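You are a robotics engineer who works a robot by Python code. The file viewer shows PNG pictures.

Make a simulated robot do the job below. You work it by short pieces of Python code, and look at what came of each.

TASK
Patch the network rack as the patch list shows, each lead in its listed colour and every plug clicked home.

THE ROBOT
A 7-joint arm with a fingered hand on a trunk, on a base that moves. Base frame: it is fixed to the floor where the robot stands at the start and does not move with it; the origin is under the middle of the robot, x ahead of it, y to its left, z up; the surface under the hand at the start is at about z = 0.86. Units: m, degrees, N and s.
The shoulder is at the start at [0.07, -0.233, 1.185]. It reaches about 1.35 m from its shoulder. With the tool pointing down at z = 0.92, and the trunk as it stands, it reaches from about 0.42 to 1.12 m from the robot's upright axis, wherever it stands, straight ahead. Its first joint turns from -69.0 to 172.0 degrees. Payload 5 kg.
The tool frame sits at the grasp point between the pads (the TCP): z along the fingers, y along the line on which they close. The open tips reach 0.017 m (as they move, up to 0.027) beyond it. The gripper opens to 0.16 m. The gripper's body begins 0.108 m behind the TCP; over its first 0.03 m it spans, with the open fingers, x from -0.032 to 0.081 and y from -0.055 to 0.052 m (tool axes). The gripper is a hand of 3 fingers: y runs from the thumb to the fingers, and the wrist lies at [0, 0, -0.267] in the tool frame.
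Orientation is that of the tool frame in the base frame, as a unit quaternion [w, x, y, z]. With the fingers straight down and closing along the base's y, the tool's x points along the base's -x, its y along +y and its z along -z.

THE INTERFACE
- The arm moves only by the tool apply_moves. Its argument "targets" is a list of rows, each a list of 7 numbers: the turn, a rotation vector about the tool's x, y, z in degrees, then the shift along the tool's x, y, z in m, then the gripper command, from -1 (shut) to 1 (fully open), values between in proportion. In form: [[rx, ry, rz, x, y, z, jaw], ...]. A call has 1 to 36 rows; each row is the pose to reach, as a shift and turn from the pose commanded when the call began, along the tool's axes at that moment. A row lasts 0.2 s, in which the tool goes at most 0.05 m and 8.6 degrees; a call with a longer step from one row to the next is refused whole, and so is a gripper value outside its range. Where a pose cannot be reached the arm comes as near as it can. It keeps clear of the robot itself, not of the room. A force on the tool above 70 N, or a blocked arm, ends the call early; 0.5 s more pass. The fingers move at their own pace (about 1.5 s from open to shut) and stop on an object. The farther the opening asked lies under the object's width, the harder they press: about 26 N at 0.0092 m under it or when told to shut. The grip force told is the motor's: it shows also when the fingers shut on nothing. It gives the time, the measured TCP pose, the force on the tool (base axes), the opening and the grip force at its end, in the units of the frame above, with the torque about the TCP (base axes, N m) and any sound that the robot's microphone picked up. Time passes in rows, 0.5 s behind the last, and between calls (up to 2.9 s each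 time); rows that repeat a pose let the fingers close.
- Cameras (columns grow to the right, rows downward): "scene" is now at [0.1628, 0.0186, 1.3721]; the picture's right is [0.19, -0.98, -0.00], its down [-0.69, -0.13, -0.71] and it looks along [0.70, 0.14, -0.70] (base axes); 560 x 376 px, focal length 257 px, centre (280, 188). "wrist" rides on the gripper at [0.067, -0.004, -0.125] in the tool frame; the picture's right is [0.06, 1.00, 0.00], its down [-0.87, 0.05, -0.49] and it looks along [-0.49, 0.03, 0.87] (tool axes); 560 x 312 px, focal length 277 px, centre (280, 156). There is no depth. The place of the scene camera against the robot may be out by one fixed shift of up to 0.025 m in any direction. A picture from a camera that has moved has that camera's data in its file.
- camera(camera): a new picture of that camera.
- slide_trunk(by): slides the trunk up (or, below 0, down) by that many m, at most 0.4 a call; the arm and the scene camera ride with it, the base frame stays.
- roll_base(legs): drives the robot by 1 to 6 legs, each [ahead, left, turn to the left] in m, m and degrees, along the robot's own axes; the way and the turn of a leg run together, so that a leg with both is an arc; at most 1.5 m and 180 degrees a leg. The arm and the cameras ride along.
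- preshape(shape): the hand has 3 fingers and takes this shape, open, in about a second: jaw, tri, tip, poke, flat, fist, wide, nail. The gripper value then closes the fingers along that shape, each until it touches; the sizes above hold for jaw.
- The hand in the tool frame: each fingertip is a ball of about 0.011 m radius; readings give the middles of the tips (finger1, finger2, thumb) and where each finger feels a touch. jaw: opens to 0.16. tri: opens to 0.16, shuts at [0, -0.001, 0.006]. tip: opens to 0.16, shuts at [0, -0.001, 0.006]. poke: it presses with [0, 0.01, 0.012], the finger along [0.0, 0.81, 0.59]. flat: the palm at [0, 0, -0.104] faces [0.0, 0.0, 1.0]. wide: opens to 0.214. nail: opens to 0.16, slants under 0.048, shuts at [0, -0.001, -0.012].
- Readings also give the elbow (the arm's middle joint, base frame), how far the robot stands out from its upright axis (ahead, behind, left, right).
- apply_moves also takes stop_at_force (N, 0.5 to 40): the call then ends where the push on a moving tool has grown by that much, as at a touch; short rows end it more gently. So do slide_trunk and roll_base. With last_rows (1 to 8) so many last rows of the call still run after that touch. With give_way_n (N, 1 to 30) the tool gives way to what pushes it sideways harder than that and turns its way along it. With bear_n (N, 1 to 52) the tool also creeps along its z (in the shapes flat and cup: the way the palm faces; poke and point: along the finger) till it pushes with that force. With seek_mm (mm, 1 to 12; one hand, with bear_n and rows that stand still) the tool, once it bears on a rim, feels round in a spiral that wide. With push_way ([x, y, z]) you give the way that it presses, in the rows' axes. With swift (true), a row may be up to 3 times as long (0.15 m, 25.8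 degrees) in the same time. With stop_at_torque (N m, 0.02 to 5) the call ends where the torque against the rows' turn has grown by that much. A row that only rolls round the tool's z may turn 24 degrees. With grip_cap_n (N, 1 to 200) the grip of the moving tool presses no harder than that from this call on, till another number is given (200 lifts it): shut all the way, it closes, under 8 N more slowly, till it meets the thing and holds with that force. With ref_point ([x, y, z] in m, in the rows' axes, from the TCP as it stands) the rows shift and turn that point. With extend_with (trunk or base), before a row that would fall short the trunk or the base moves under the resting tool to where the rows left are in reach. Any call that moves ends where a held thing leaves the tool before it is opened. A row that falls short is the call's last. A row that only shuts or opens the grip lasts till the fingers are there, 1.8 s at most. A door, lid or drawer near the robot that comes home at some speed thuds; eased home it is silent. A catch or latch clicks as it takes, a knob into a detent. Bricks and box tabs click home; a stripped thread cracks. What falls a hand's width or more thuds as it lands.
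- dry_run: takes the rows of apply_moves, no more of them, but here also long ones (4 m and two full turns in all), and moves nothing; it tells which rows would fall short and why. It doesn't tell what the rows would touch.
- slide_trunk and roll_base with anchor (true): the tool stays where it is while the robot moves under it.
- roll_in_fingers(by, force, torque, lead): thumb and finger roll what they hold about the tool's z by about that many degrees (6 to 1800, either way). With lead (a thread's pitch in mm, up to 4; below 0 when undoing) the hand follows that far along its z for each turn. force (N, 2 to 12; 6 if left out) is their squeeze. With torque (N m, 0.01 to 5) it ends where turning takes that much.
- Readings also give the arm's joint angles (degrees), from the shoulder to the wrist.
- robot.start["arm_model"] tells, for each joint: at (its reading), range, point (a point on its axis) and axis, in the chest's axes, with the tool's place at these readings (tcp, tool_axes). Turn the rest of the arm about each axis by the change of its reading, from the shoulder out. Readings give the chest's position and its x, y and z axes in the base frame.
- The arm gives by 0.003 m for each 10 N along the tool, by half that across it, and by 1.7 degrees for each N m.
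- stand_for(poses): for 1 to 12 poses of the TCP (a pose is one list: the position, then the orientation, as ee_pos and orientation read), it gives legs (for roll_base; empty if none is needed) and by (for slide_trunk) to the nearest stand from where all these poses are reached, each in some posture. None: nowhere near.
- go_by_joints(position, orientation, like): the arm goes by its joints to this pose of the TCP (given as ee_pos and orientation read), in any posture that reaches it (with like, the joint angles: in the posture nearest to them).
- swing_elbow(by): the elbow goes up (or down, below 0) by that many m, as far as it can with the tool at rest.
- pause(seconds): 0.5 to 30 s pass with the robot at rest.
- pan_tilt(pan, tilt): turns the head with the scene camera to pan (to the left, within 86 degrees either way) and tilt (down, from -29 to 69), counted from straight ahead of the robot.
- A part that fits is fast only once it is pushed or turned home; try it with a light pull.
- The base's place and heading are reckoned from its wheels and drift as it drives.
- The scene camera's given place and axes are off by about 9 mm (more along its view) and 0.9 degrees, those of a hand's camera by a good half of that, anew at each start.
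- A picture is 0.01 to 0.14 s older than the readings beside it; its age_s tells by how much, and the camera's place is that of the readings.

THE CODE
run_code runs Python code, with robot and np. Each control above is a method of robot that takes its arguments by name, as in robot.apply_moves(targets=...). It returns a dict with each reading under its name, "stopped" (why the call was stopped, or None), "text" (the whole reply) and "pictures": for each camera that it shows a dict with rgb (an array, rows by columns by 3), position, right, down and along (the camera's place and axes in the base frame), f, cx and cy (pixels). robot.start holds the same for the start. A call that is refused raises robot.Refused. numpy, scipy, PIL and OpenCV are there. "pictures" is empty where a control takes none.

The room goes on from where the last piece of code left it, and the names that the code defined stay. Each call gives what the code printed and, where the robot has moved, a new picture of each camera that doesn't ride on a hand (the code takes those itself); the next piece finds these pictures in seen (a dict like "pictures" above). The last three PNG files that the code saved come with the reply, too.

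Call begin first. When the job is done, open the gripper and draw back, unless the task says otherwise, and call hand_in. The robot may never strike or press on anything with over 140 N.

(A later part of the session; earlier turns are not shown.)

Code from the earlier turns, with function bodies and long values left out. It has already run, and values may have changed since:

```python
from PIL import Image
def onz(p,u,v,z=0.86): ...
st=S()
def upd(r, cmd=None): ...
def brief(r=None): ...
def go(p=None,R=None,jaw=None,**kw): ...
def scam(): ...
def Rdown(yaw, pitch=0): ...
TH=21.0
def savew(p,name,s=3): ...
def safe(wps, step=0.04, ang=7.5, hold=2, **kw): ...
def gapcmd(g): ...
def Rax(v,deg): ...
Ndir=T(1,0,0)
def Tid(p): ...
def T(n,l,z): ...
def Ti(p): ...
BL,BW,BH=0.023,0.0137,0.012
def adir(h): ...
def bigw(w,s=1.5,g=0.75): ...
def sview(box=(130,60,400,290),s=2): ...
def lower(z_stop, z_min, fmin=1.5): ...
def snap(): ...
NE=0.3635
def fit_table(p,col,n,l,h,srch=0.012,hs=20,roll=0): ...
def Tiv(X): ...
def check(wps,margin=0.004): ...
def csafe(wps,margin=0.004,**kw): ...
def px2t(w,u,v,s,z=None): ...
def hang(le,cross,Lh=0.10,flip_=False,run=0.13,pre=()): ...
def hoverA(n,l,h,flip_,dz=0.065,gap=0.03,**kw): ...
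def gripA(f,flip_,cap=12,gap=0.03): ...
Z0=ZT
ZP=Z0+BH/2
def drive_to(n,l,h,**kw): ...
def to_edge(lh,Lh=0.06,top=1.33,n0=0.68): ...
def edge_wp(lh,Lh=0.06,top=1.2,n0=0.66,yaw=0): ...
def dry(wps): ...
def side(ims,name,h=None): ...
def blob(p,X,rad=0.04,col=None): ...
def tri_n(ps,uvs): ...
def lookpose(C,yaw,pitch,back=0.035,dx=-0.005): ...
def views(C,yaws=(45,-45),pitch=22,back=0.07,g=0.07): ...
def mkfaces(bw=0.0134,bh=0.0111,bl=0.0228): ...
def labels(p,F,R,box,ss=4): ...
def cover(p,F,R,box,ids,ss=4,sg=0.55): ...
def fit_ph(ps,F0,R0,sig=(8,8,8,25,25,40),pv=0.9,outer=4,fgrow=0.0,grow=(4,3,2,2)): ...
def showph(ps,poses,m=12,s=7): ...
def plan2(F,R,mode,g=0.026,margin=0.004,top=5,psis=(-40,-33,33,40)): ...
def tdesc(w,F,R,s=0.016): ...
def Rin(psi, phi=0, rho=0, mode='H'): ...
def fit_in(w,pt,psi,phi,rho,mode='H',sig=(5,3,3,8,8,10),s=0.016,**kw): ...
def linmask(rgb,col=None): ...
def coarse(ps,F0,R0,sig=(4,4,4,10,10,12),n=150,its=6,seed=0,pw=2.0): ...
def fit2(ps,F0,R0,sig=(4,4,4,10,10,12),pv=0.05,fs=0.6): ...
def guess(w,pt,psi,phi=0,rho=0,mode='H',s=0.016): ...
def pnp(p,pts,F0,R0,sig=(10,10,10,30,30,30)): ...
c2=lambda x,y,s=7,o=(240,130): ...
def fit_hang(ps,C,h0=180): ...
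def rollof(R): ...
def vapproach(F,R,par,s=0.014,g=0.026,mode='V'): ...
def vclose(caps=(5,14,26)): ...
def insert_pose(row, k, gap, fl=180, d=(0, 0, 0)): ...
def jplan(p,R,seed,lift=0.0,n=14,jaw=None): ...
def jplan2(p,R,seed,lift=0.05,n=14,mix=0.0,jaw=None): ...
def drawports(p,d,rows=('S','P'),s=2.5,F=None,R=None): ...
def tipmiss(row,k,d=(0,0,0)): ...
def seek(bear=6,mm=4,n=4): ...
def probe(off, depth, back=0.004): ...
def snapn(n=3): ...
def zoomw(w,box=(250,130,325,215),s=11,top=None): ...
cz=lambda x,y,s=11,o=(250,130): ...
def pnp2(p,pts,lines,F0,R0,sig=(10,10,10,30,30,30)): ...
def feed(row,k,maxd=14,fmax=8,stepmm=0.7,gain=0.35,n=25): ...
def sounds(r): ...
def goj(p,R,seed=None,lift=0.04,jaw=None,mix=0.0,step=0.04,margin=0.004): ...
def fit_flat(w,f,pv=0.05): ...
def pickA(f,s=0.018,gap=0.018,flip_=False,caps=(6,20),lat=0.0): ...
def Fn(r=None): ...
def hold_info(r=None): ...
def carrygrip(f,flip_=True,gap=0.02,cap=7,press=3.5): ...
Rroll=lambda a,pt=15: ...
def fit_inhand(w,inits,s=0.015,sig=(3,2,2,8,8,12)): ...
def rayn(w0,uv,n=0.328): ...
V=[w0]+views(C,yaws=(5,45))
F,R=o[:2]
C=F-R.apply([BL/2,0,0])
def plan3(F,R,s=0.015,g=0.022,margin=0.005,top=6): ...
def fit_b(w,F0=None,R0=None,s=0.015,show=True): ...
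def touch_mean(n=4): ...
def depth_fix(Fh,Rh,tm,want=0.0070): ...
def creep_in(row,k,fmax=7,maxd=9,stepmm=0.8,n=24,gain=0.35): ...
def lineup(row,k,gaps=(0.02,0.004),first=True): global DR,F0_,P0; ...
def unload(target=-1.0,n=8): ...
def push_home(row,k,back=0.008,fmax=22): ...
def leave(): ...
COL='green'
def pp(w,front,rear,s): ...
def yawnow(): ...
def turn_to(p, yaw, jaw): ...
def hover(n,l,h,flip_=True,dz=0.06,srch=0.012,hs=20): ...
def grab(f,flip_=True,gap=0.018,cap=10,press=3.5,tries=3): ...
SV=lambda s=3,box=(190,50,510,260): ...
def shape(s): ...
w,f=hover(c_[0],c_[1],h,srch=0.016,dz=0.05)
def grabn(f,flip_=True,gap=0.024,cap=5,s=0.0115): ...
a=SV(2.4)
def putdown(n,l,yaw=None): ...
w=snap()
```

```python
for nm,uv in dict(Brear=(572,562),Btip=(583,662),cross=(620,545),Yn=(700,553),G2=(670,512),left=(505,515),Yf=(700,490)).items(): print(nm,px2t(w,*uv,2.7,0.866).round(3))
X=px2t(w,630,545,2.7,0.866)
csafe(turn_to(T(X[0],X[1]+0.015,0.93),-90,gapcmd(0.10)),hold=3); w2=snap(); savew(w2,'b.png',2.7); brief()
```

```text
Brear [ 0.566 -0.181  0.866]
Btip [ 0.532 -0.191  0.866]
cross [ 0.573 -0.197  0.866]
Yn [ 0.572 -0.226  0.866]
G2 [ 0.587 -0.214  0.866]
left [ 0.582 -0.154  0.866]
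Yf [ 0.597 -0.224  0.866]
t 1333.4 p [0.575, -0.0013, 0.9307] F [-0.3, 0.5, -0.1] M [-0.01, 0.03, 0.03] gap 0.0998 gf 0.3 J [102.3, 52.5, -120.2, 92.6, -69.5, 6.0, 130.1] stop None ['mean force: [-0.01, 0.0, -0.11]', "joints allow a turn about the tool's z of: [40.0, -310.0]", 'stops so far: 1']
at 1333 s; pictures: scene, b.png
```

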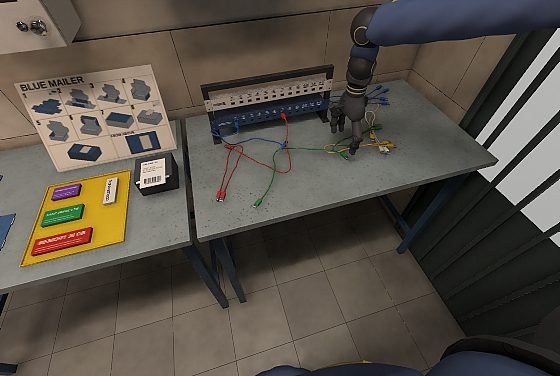

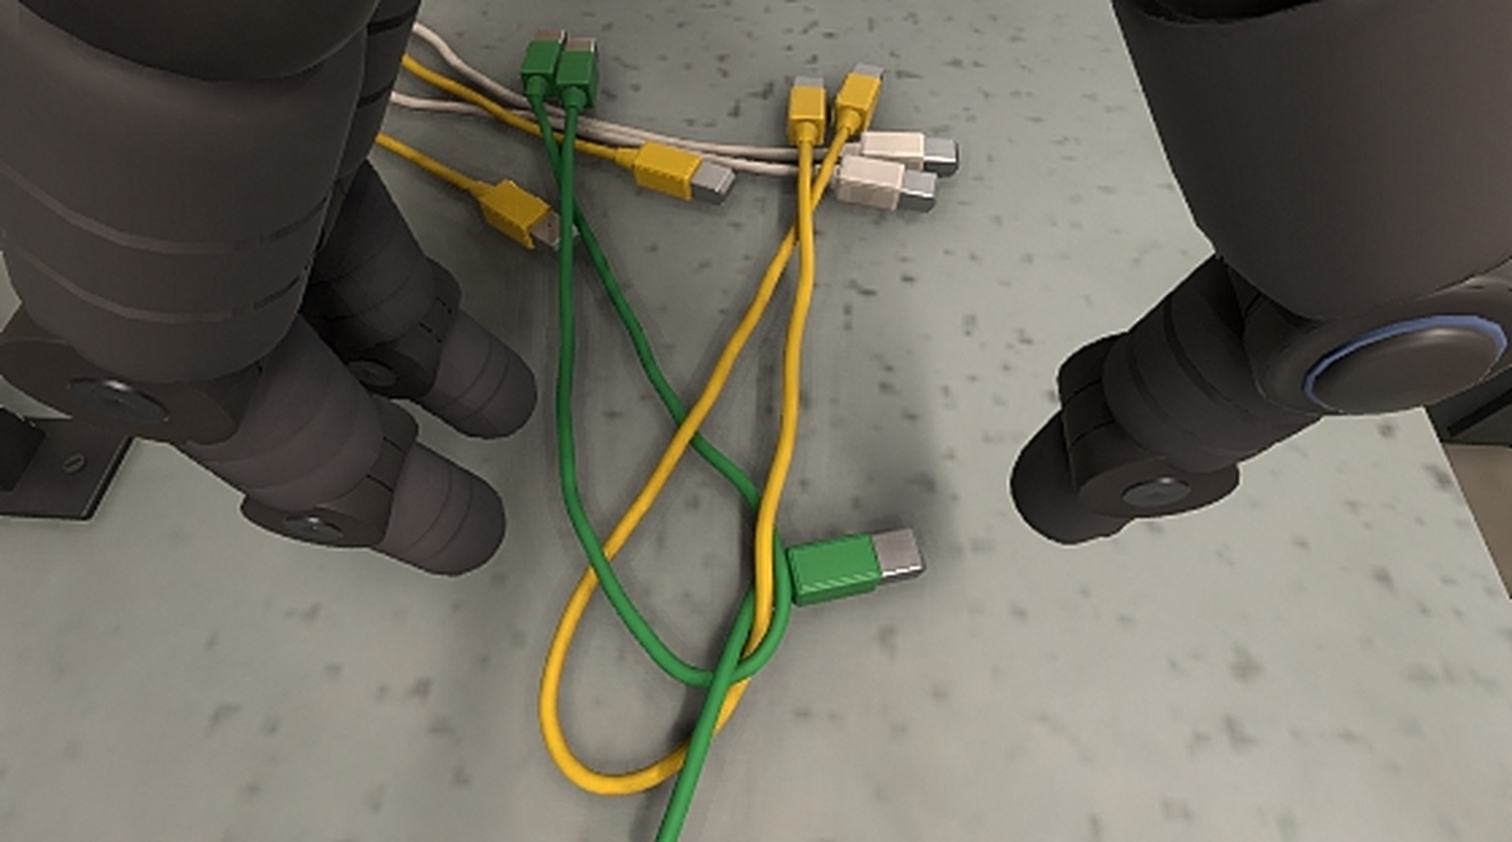

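```python
go(st.p+[0,0,0.05]); shape('nail'); csafe([(T(0.46,0.10,0.98),Rdown(TH-60),gapcmd(0.04))],hold=2); w=snap(); savew(w,'b.png',2)
w,f=hover(0.437,0.181,105,srch=0.016,dz=0.05)
```

```text
flat (0.4257, 0.181, 132.5, 929.0, 0) side (0.4256, 0.1815, 132.6, 884.6, 90)
at 1340 s; pictures: scene, b.png
```

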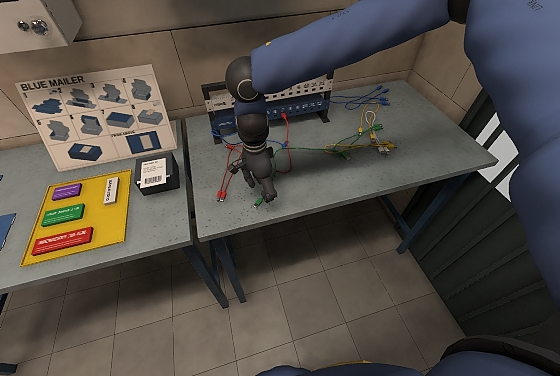

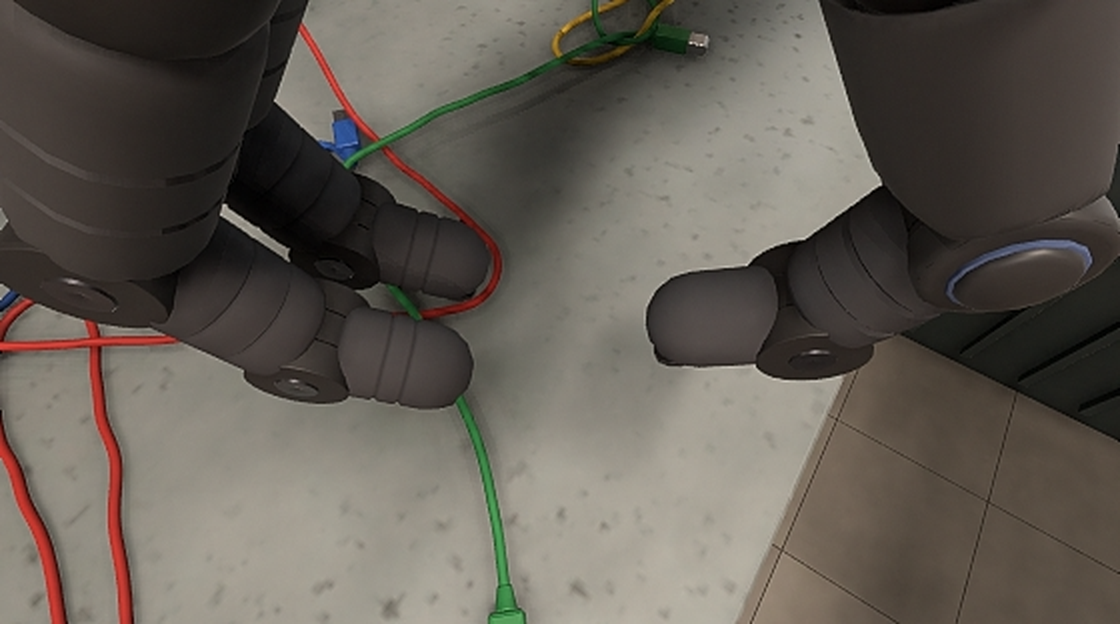

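```python
w=grabn(f); go(jaw=-1,hold=2,grip_cap_n=8)
wp=[(T(0.46,0.10,1.0),Rdown(TH-70,-10),-1),(T(0.52,-0.05,1.25),Rdown(TH-110,-40),-1),(T(0.56,-0.17,1.42),Rdown(TH-130,-55),-1)]
wp2=[(T(0.56,-0.18,1.58),Rdown(TH-130,-60),-1)]
t=dry(wp+wp2); print(t[:300],check(wp+wp2))
if t.startswith('every'):
    upd(robot.pan_tilt(pan=-25,tilt=35),(st.p,st.R)); safe(wp,step=0.025); hold_info(); a=sview((150,0,450,340),2.3); safe(wp2,step=0.012,hold=4); hold_info(); print(Fn()); side([a,sview((150,0,450,340),2.3)],'a.png')
```

```text
corr [-0.5 -0.5  0. ] (0.4248, 0.1815, 131.6, 988.6, 0)
down z 0.8584 [-0.4 -0.5  2.9]
gap 0.0241 F 0.1 [ 21.9  21.8 -23.8] [[17.0, 18.0, -2.0], [-14.0, 18.0, -2.0], [-0.0, -23.0, -2.0]]
gap 0.0101 F 5.2 [ 14.8  14.  -18.3] [[13.0, 9.0, -9.0], [-13.0, 9.0, -7.0], [0.0, -10.0, -11.0]]
0.8584 [[0.0152, 0.0148, -0.0119], [-0.0146, 0.014, -0.0117], [0.0006, -0.0183, -0.0129]]
gap 0.01 F 5.2 [ 14.8  14.  -18.3] [[13.0, 5.0, -12.0], [-12.0, 7.0, -12.0], [-0.0, -8.0, -13.0]]
every row is in reach
fingertips at the last pose, as now bent (base frame): [[0.573, -0.004, 1.6], [0.568, -0.018, 1.574], [0.54, -0.002, 1.587]] (0.0145, 'table', 0)
gap 0.0085 F 8.2 [ 13.8  14.  -18. ] [[13.0, 6.0, -12.0], [-11.0, 6.0, -12.0], [0.0, -8.0, -13.0]]
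gap 0.0085 F 8.2 [ 13.8  14.  -16.8] [[13.0, 6.0, -12.0], [-11.0, 6.0, -12.0], [-0.0, -8.0, -14.0]]
[-0.2447 -0.0248 -0.34  ]
at 1373 s; pictures: scene, a.png
```

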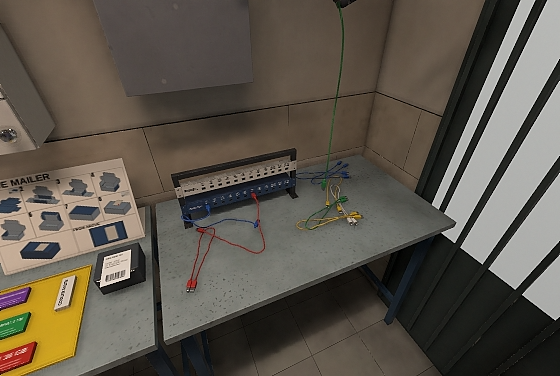

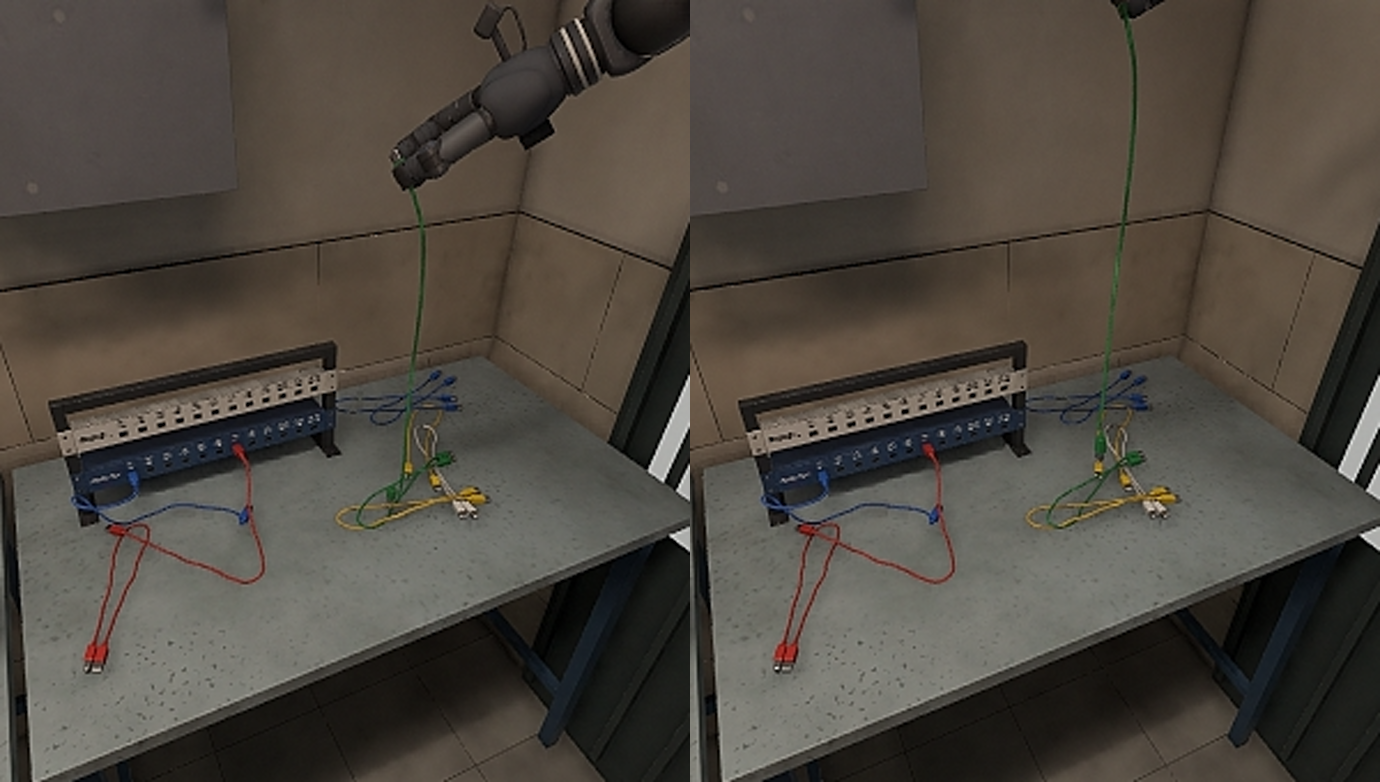

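```python
def lay(le,beta=45,Lh=0.065,L=0.55,pre=()):
    global HANG
    d=adir(180+beta); E=T(NE,le,0); Z=np.array([0,0,1.]); R=Rdown(TH+beta); dz=-0.018 if st.r['shape']=='nail' else 0
    wp=list(pre)+[(E-d*(L-Lh-0.02)+Z*(Z0+L+0.03),Rdown(TH+beta,-15),-1),(E-d*0.25+Z*(Z0+0.30),R,-1),(E-d*0.06+Z*(Z0+0.11+dz),R,-1),(E+d*Lh+Z*(0.90+dz),R,-1),(E+d*(Lh-0.004)+Z*(0.872+dz),R,-1)]
    t=dry(wp)
    if not t.startswith('every'): raise RuntimeError(t)
    print(check(wp[:-2])); safe(wp,step=0.025,hold=3); hold_info(); HANG=E+d*0.045+Z*0.80; w=snap(); side([bigw(w),SV(2.2)],'a.png'); return w
upd(robot.pan_tilt(pan=-18,tilt=50),(st.p,st.R))
print(st.r['joint angles'])
w=lay(-0.22,pre=[(T(0.60,-0.08,1.52),Rdown(TH-60,-30),-1),(T(0.64,0.03,1.48),Rdown(TH,-15),-1)]); brief()
```

```text
[109.4, 72.4, -64.4, 94.9, -73.4, 29.2, 172.8]
Traceback (most recent call last):
  File "code179", line 10, in <module>
    w=lay(-0.22,pre=[(T(0.60,-0.08,1.52),Rdown(TH-60,-30),-1),(T(0.64,0.03,1.48),Rdown(TH,-15),-1)]); brief()
  File "code179", line 6, in lay
    if not t.startswith('every'): raise RuntimeError(t)
                                  ^^^^^^^^^^^^^^^^^^^^^
RuntimeError: would fall short: row 3, 4, 5, 6, 7, 8, 9, 10, 11, 12, 13 (row 3: joint 3, 5 at its end (1 is at the shoulder); short by 0.003 m and 2.0 degrees; another posture of the arm reaches the last pose; with extend_with the robot looks for a place from which the rows are in reach)
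fingertips at the last pose, as now bent (base frame): [[0.35, -0.171, 0.867], [0.362, -0.144, 0.866], [0.384, -0.17, 0.868]]
at 1378 s; pictures: scene
```

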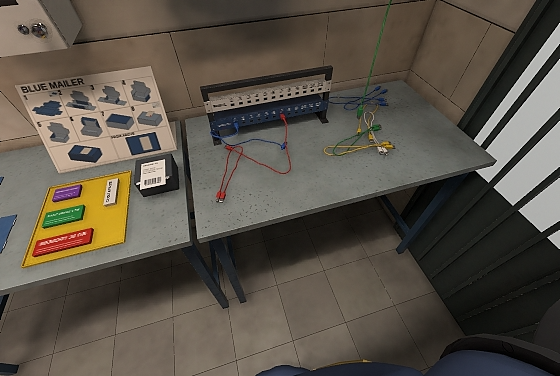

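```python
def Rlean(yaw,tilt,hd=30): return Rax(np.cross([0,0,-1.],adir(hd)),tilt)*Rdown(TH+yaw)
print(Tid(Rlean(0,30,0).apply([0,0,1])).round(2))
def lay(le,beta=45,Lh=0.065,L=0.55,pre=(),go_=True):
    global HANG
    d=adir(180+beta); E=T(NE,le,0); Z=np.array([0,0,1.]); R=Rdown(TH+beta); dz=-0.018 if st.r['shape']=='nail' else 0
    wp=list(pre)+[(E-d*(L-Lh-0.02)+Z*(Z0+L+0.03),Rlean(beta,35,30),-1),(E-d*0.25+Z*(Z0+0.30),Rlean(beta,15,30),-1),(E-d*0.06+Z*(Z0+0.11+dz),R,-1),(E+d*Lh+Z*(0.90+dz),R,-1),(E+d*(Lh-0.004)+Z*(0.872+dz),R,-1)]
    t=dry(wp)
    if not t.startswith('every'): raise RuntimeError(t)
    print(check(wp[:-2])); safe(wp,step=0.025,hold=3); hold_info(); HANG=E+d*0.045+Z*0.80; w=snap(); side([bigw(w),SV(2.2)],'a.png'); return w
w=lay(-0.22,pre=[(T(0.60,-0.10,1.53),Rlean(-70,50,40),-1),(T(0.64,0.0,1.50),Rlean(-10,42,35),-1)]); brief()
```

```text
[ 0.5   0.   -0.87]
(0.0725, 'table', 90)
gap 0.0092 F 5.1 [ 13.8  13.9 -17.3] [[14.0, 6.0, -12.0], [-11.0, 6.0, -13.0], [1.0, -8.0, -13.0]]
t 1404.1 p [0.3692, -0.1636, 0.8549] F [-0.9, -0.2, 0.1] M [0.02, -0.01, -0.01] gap 0.0092 gf 5.1 J [102.1, 77.1, -126.0, 117.7, -67.3, -9.2, -6.5] stop None ['mean force: [-0.11, -0.04, 0.18]', 'touch: [[0.0138, 0.0055, -0.0116], [-0.0113, 0.0063, -0.0126], [0.0008, -0.0078, -0.013]]', "joints allow a turn about the tool's z of: [180.0, -160.0]", 'stops so far: 1']
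at 1404 s; pictures: scene, a.png
```

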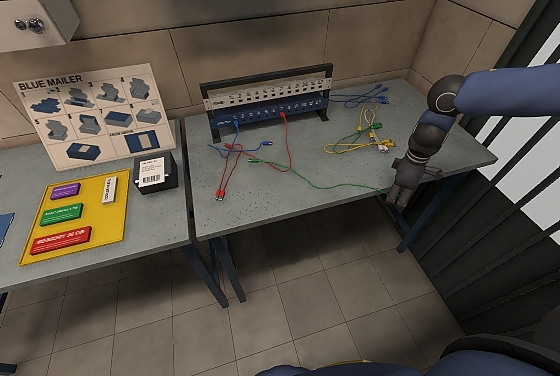

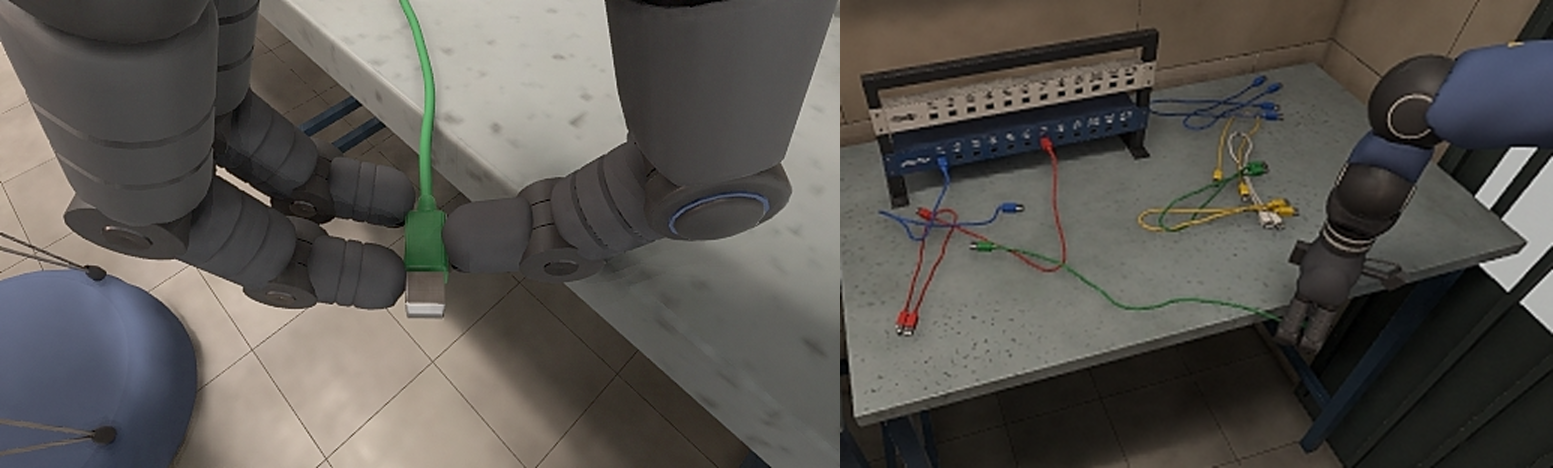

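```python
def lay_end(le,beta=40,Lh=0.06,pre=()):
    global HANG
    d=adir(180+beta); E=T(NE,le,0); Z=np.array([0,0,1.]); R=Rdown(TH+beta); dz=-0.018 if st.r['shape']=='nail' else 0
    wp=list(pre)+[(T(0.56,le+0.07,1.06+dz),Rdown(TH+10),-1),(T(0.44,le+0.055,0.95+dz),Rdown(TH+20),-1),(E+d*0.01+Z*(0.91+dz),R,-1),(E+d*Lh+Z*(0.895+dz),R,-1),(E+d*(Lh-0.002)+Z*(0.874+dz),R,-1)]
    t=dry(wp)
    if not t.startswith('every'): raise RuntimeError(t)
    safe(wp,step=0.02,hold=3); hold_info(); HANG=E+d*0.04+Z*0.80; w=snap(); side([bigw(w),SV(2.2)],'a.png'); return w
w=lay_end(-0.15,pre=[(st.p+[0,0,0.08],st.R,-1),(T(0.50,-0.16,1.10),Rdown(TH+20),-1),(T(0.62,-0.10,1.16),Rdown(TH+10),-1)])
```

```text
gap 0.0084 F 5.5 [ 14.3  13.9 -18.1] [[15.0, 5.0, -12.0], [-10.0, 8.0, -12.0], [1.0, -8.0, -13.0]]
at 1422 s; pictures: scene, a.png
```

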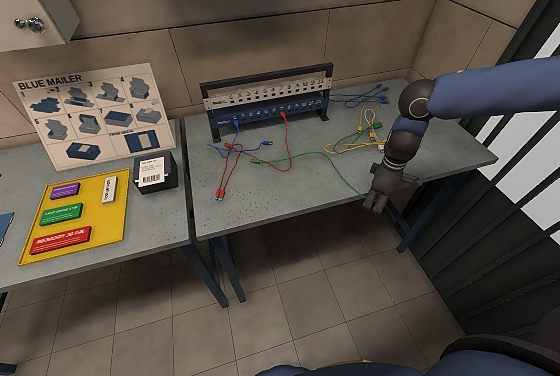

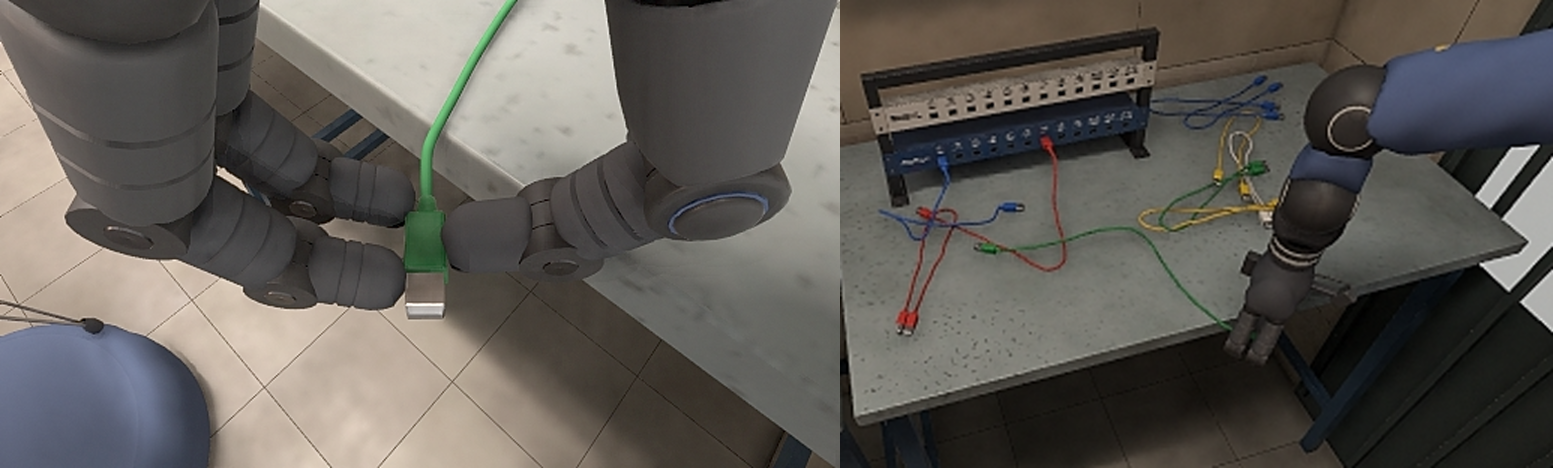

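```python
def release_look(C0=None,yaws=(45,-20)):
    global C,V,F,R
    go(st.p+[0,0,0.005],jaw=gapcmd(0.036),hold=5); go(st.p+[0,0,0.05]-Ndir*0.02,hold=1)
    if st.r['shape']!='jaw': go(st.p+[0,0,0.03]); shape('jaw')
    return look_hang(HANG,yaws)
def look_hang(C0,yaws=(45,-20)):
    global C,V,F,R
    p,R0=lookpose(C0,10,22,0.10,0.0); csafe([(p,R0,gapcmd(0.08))],hold=3); w0=snap(); uv,sz=blob(w0,C0,0.055); C=rayn(w0,uv); print('C',Ti(C),round(sz,1))
    if sz<3: side([bigw(w0)],'a.png'); raise RuntimeError('no plug seen')
    V=[w0]+views(C,yaws=yaws); o=fit_hang(V,C); F,R=o[:2]; C=F-R.apply([BL/2,0,0])
    side(showph(V,o[4])+[bigw(V[0])],'a.png',400); return plan3(F,R,s=0.0135,top=4)
out=release_look()
```

```text
C [ 0.328  -0.1762  0.8444] 0.5
Traceback (most recent call last):
  File "code182", line 12, in <module>
    out=release_look()
  File "code182", line 5, in release_look
    return look_hang(HANG,yaws)
  File "code182", line 9, in look_hang
    if sz<3: side([bigw(w0)],'a.png'); raise RuntimeError('no plug seen')
                                       ^^^^^^^^^^^^^^^^^^^^^^^^^^^^^^^^^^
RuntimeError: no plug seen
at 1430 s; pictures: scene, a.png
```

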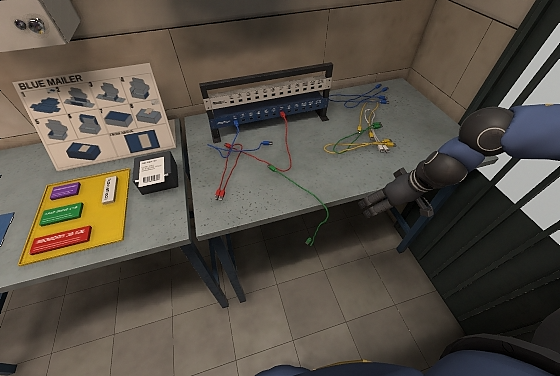

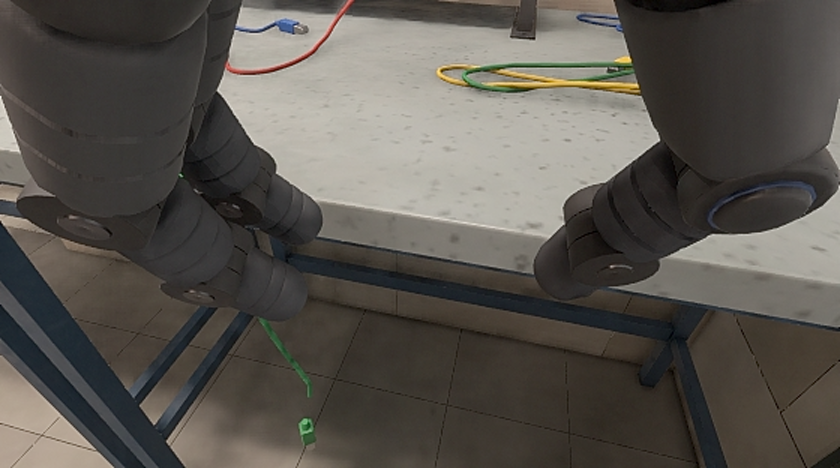

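```python
ps=scam(); A_=Ti(onz(ps,326,205,0.862)); B_=Ti(onz(ps,300,186,0.862)); print(A_,B_)
csafe([(st.p+[0,0,0.08],Rdown(TH),gapcmd(0.06)),(T(0.43,0.0,0.95),Rdown(TH-40),gapcmd(0.08))],hold=2); w=snap(); savew(w,'a.png',2); Image.fromarray(SV(3)).save('b.png')
```

```text
[ 0.3631 -0.0609  0.862 ] [ 0.4662 -0.007   0.862 ]
at 1439 s; pictures: scene, a.png, b.png
```

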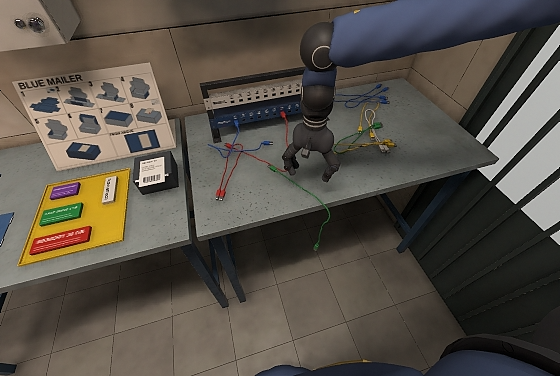

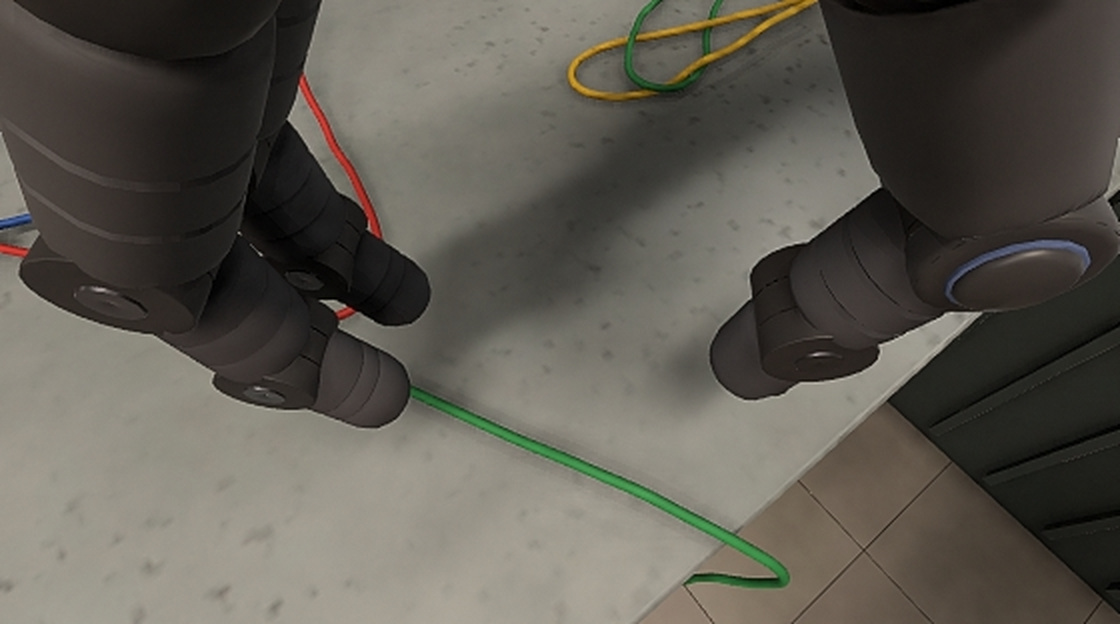

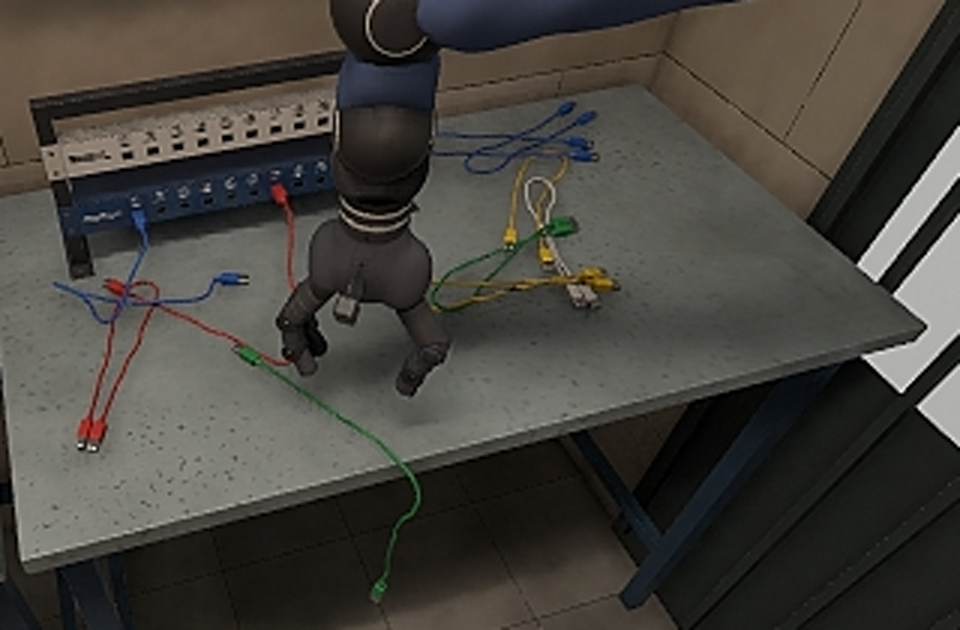

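```python
def pin_drag(P,hd,dist,press=3.0,hd2=None):
    # P: point of the cable (table frame); hd: heading along which it is dragged
    R=Rdown(TH+hd-90); X=T(P[0],P[1],0)+adir(hd)*0.017
    csafe(turn_to(X+[0,0,Z0+0.04],hd-90,gapcmd(0.008)),hold=2); w=snap(); e=X-w['tcp']; e[2]=0; go(st.p+e)
    lower(Z0+0.026,Z0+0.016,press); print('pin z %.4f'%st.pm[2],Fn().round(1)); hold_info(); w=snap()
    d=st.R.inv().apply(adir(hd if hd2 is None else hd2)); n=int(np.ceil(dist/0.008))
    r=upd(robot.apply_moves(targets=[[0,0,0,*map(float,d*dist*(i+1)/n),st.jaw] for i in range(n)],bear_n=press)); print(r['stopped'],Fn().round(1),Ti(st.pm)); return w
a_=px2t(w,450,408,2,0.8625); b_=px2t(w,650,498,2,0.8625); hd=np.degrees(np.arctan2(*(a_-b_)[[1,0]])); P=px2t(w,620,484,2,0.8625); print(a_,b_,hd,P)
w1=pin_drag(P,hd,0.17,hd2=hd-8); side([bigw(w1),SV(2.2)],'a.png')
```

```text
[0.4704 0.0335 0.8625] [ 0.3941 -0.0091  0.8625] 29.198020318379037 [ 0.4049 -0.0033  0.8625]
pin z 0.8823 [-0.4 -0.9  4.5]
gap 0.0065 F 0.0 [ 15.1  15.3 -16.4] []
None [-1.3 -0.5  2.3] [0.5778 0.0681 0.8822]
at 1452 s; pictures: scene, a.png
```

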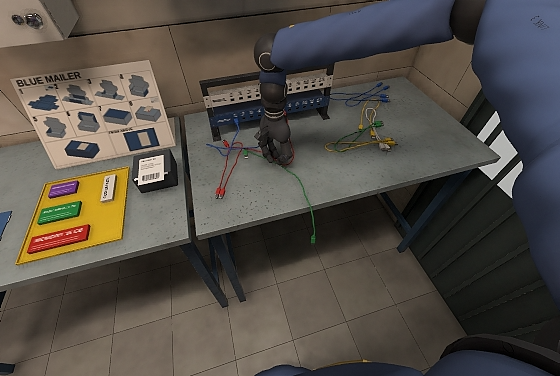

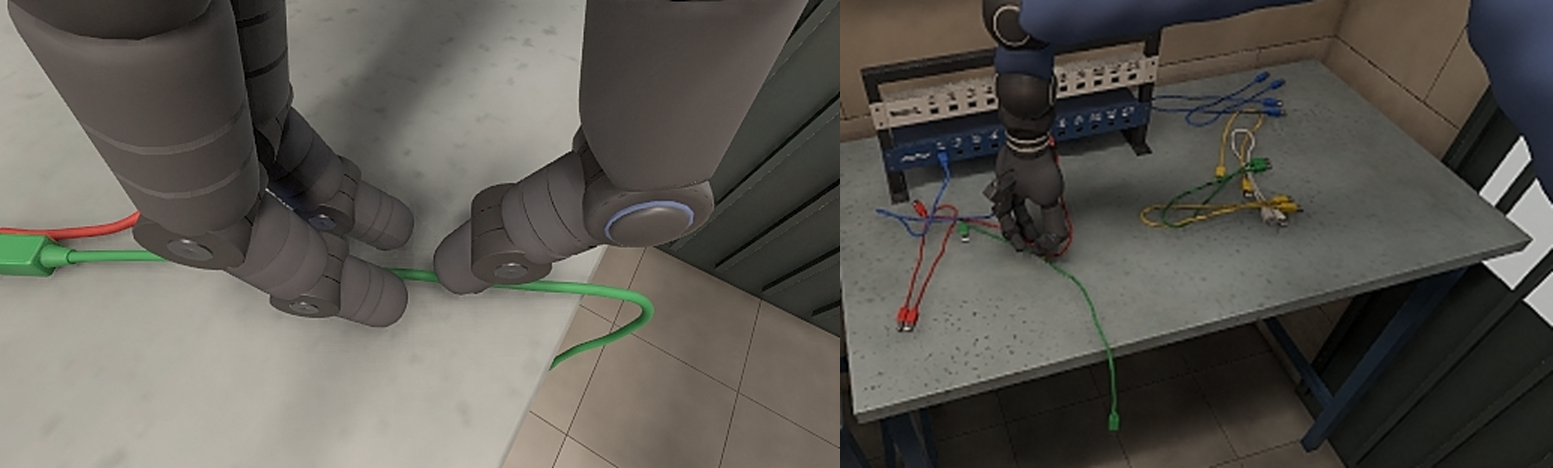

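```python
ps=scam(); print(Ti(rayn(ps,(313,240),0.335)), Ti(onz(ps,308,208,0.862))); w=snap(); side([bigw(w),sview((220,110,360,260),4)],'a.png'); hold_info()
```

```text
[ 0.335  -0.0177  0.6901] [0.3663 0.005  0.862 ]
gap 0.009 F 0.0 [ 15.1  14.  -16.4] []
at 1454 s; pictures: a.png
```

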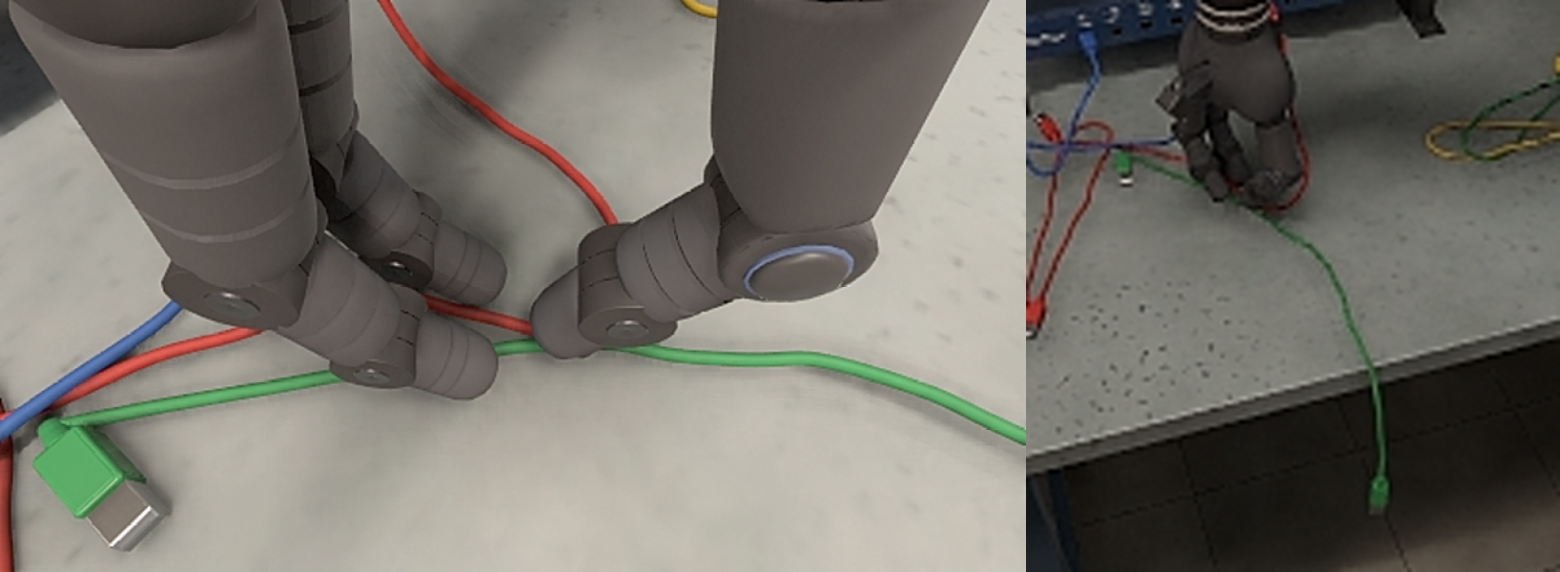

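```python
def drag(hd,dist,press=3):
    d=st.R.inv().apply(adir(hd)); n=int(np.ceil(dist/0.008))
    r=upd(robot.apply_moves(targets=[[0,0,0,*map(float,d*dist*(i+1)/n),st.jaw] for i in range(n)],bear_n=press)); print(r['stopped'],Fn().round(1),Ti(st.pm))
drag(40,0.09); w=snap(); side([bigw(w),sview((200,110,360,260),4)],'a.png')
```

```text
None [-0.1  0.5  2. ] [0.649  0.1266 0.8815]
at 1458 s; pictures: scene, a.png
```

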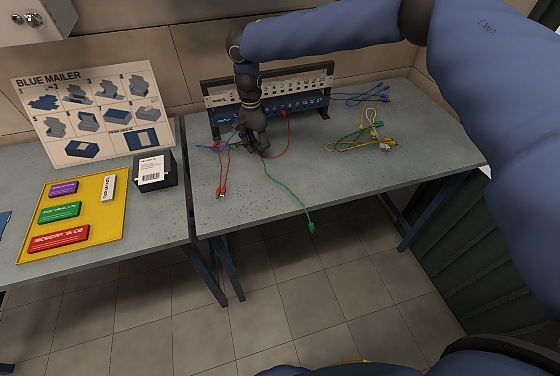

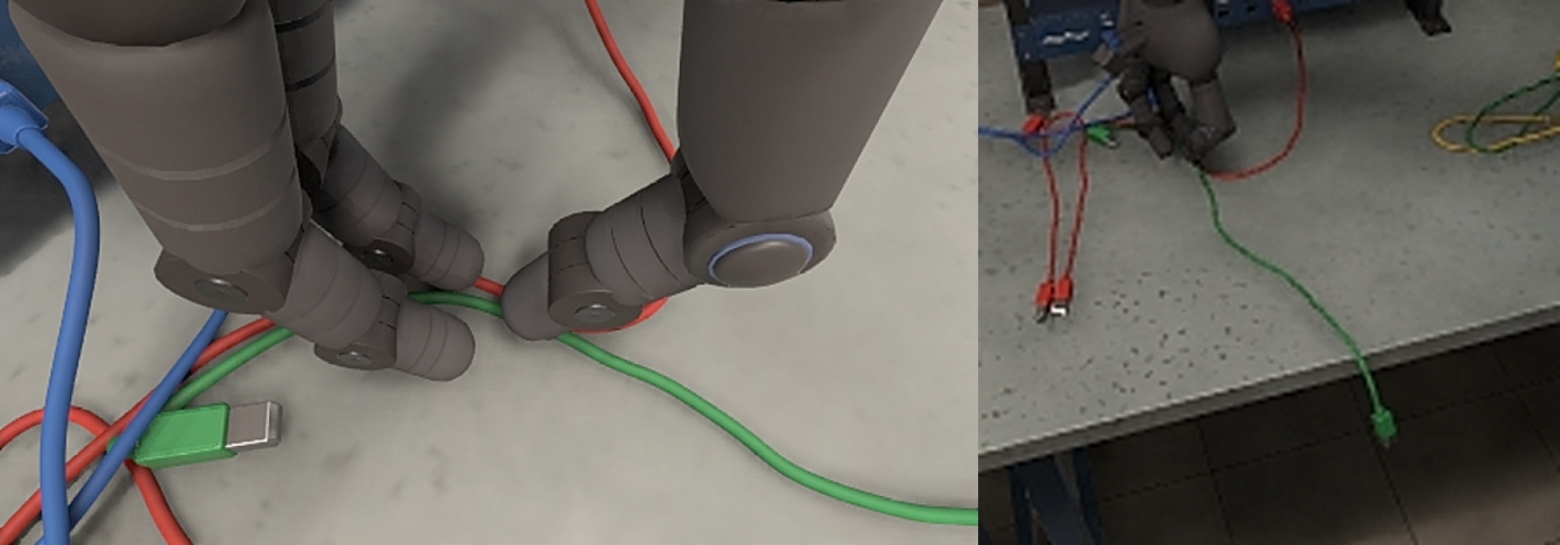

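```python
go(st.p+[0,0,0.08],hold=1); ps=scam(); C0=rayn(ps,blob(ps,T(0.33,-0.01,0.78),0.06)[0],0.33); print(Ti(C0))
csafe([(T(0.42,0.0,0.98),Rdown(TH-10),gapcmd(0.06))]); out=look_hang(C0)
```

```text
[0.33   0.0289 0.7113]
Traceback (most recent call last):
  File "code187", line 2, in <module>
    csafe([(T(0.42,0.0,0.98),Rdown(TH-10),gapcmd(0.06))]); out=look_hang(C0)
                                                               ~~~~~~~~~^^^^
  File "code182", line 8, in look_hang
    p,R0=lookpose(C0,10,22,0.10,0.0); csafe([(p,R0,gapcmd(0.08))],hold=3); w0=snap(); uv,sz=blob(w0,C0,0.055); C=rayn(w0,uv); print('C',Ti(C),round(sz,1))
                                      ~~~~~^^^^^^^^^^^^^^^^^^^^^^^^^^^^^^
  File "code62", line 41, in csafe
    if c[0]<margin: raise RuntimeError('clearance %s'%(c,))
                    ^^^^^^^^^^^^^^^^^^^^^^^^^^^^^^^^^^^^^^^
RuntimeError: clearance (0.001, 'table', 8)
at 1465 s; pictures: scene
```

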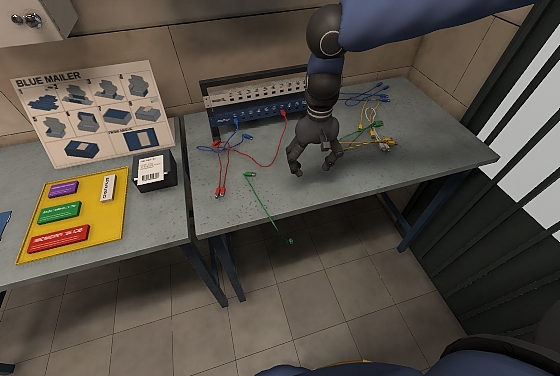

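```python
r=upd(robot.pause(seconds=0.5),(st.p,st.R)); print(sounds(r)); Image.fromarray(sview((130,80,430,376),4)).save('b.png')
```

```text
[]
at 1469 s; pictures: scene, b.png
```

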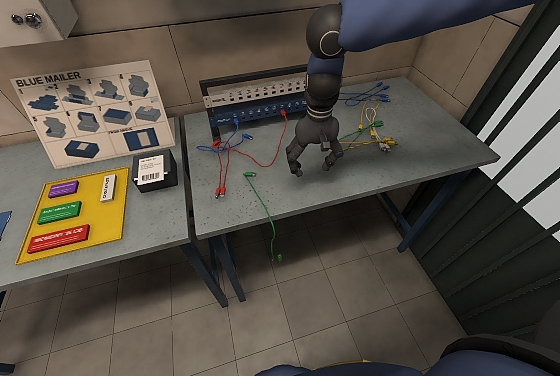

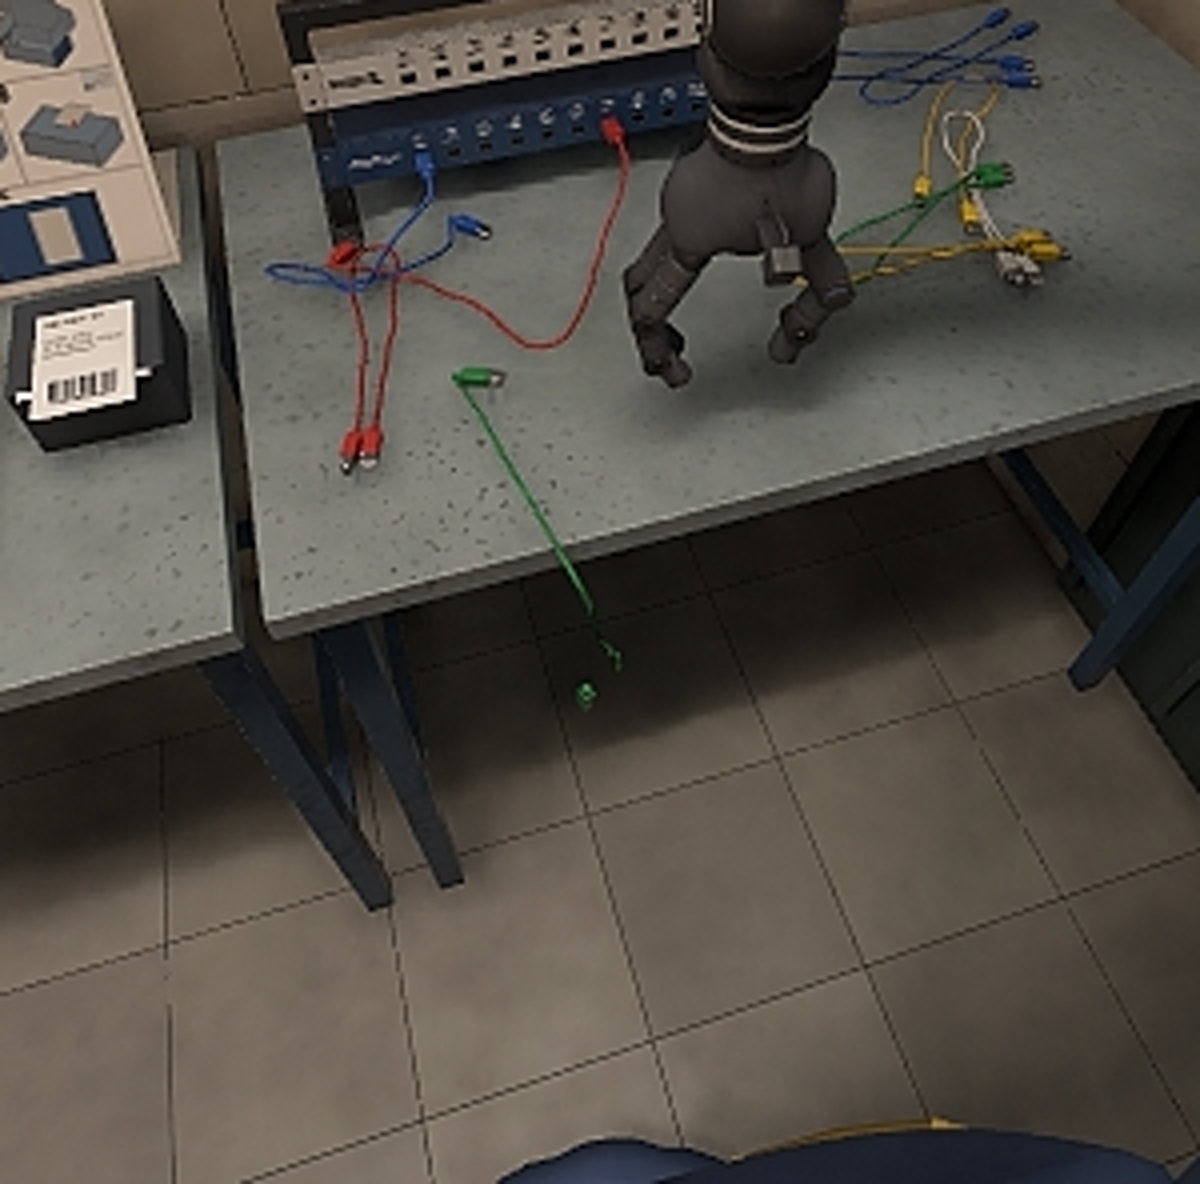

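```python
ps=scam(); uv,_=blob(ps,onz(ps,249,174.5,ZP),0.04); c_=Ti(onz(ps,*uv,ZP)); a_=Ti(onz(ps,244.5,174.2,ZP)); b_=Ti(onz(ps,256,174.7,ZP)); h=np.degrees(np.arctan2(*(b_-a_)[[1,0]])); print(c_,h)
shape('nail'); w,f=hover(c_[0]+0.011*np.cos(np.radians(h)),c_[1]+0.011*np.sin(np.radians(h)),h,srch=0.022,dz=0.05,hs=30); savew(w,'b.png',2)
if f[3]>500: w=grabn(f); go(jaw=-1,hold=2,grip_cap_n=8)
```

```text
[0.564  0.1583 0.8656] -110.66794329330565
flat (0.5426, 0.1651, -109.7, 514.5, 0) side (0.5438, 0.1639, -107.9, 520.2, 90)
corr [-1.6  1.   0. ] (0.5422, 0.1633, -108.7, 851.7, 90)
down z 0.8596 [-1.3 -0.6  3.9]
gap 0.0247 F 0.0 [ 22.5  23.2 -24.6] [[18.0, 18.0, -2.0], [-13.0, 18.0, -2.0], None]
gap 0.0102 F 4.7 [ 17.   10.9 -19.1] [[18.0, 9.0, -11.0], [-14.0, 5.0, -9.0], [-2.0, -11.0, -10.0]]
0.8595 [[0.0147, 0.017, -0.0117], [-0.0146, 0.0109, -0.0121], [0.0001, -0.0191, -0.0135]]
gap 0.0098 F 4.9 [ 17.   11.1 -19.1] [[17.0, 8.0, -11.0], [-13.0, 3.0, -12.0], [-2.0, -9.0, -13.0]]
at 1500 s; pictures: scene, b.png, a.png
```

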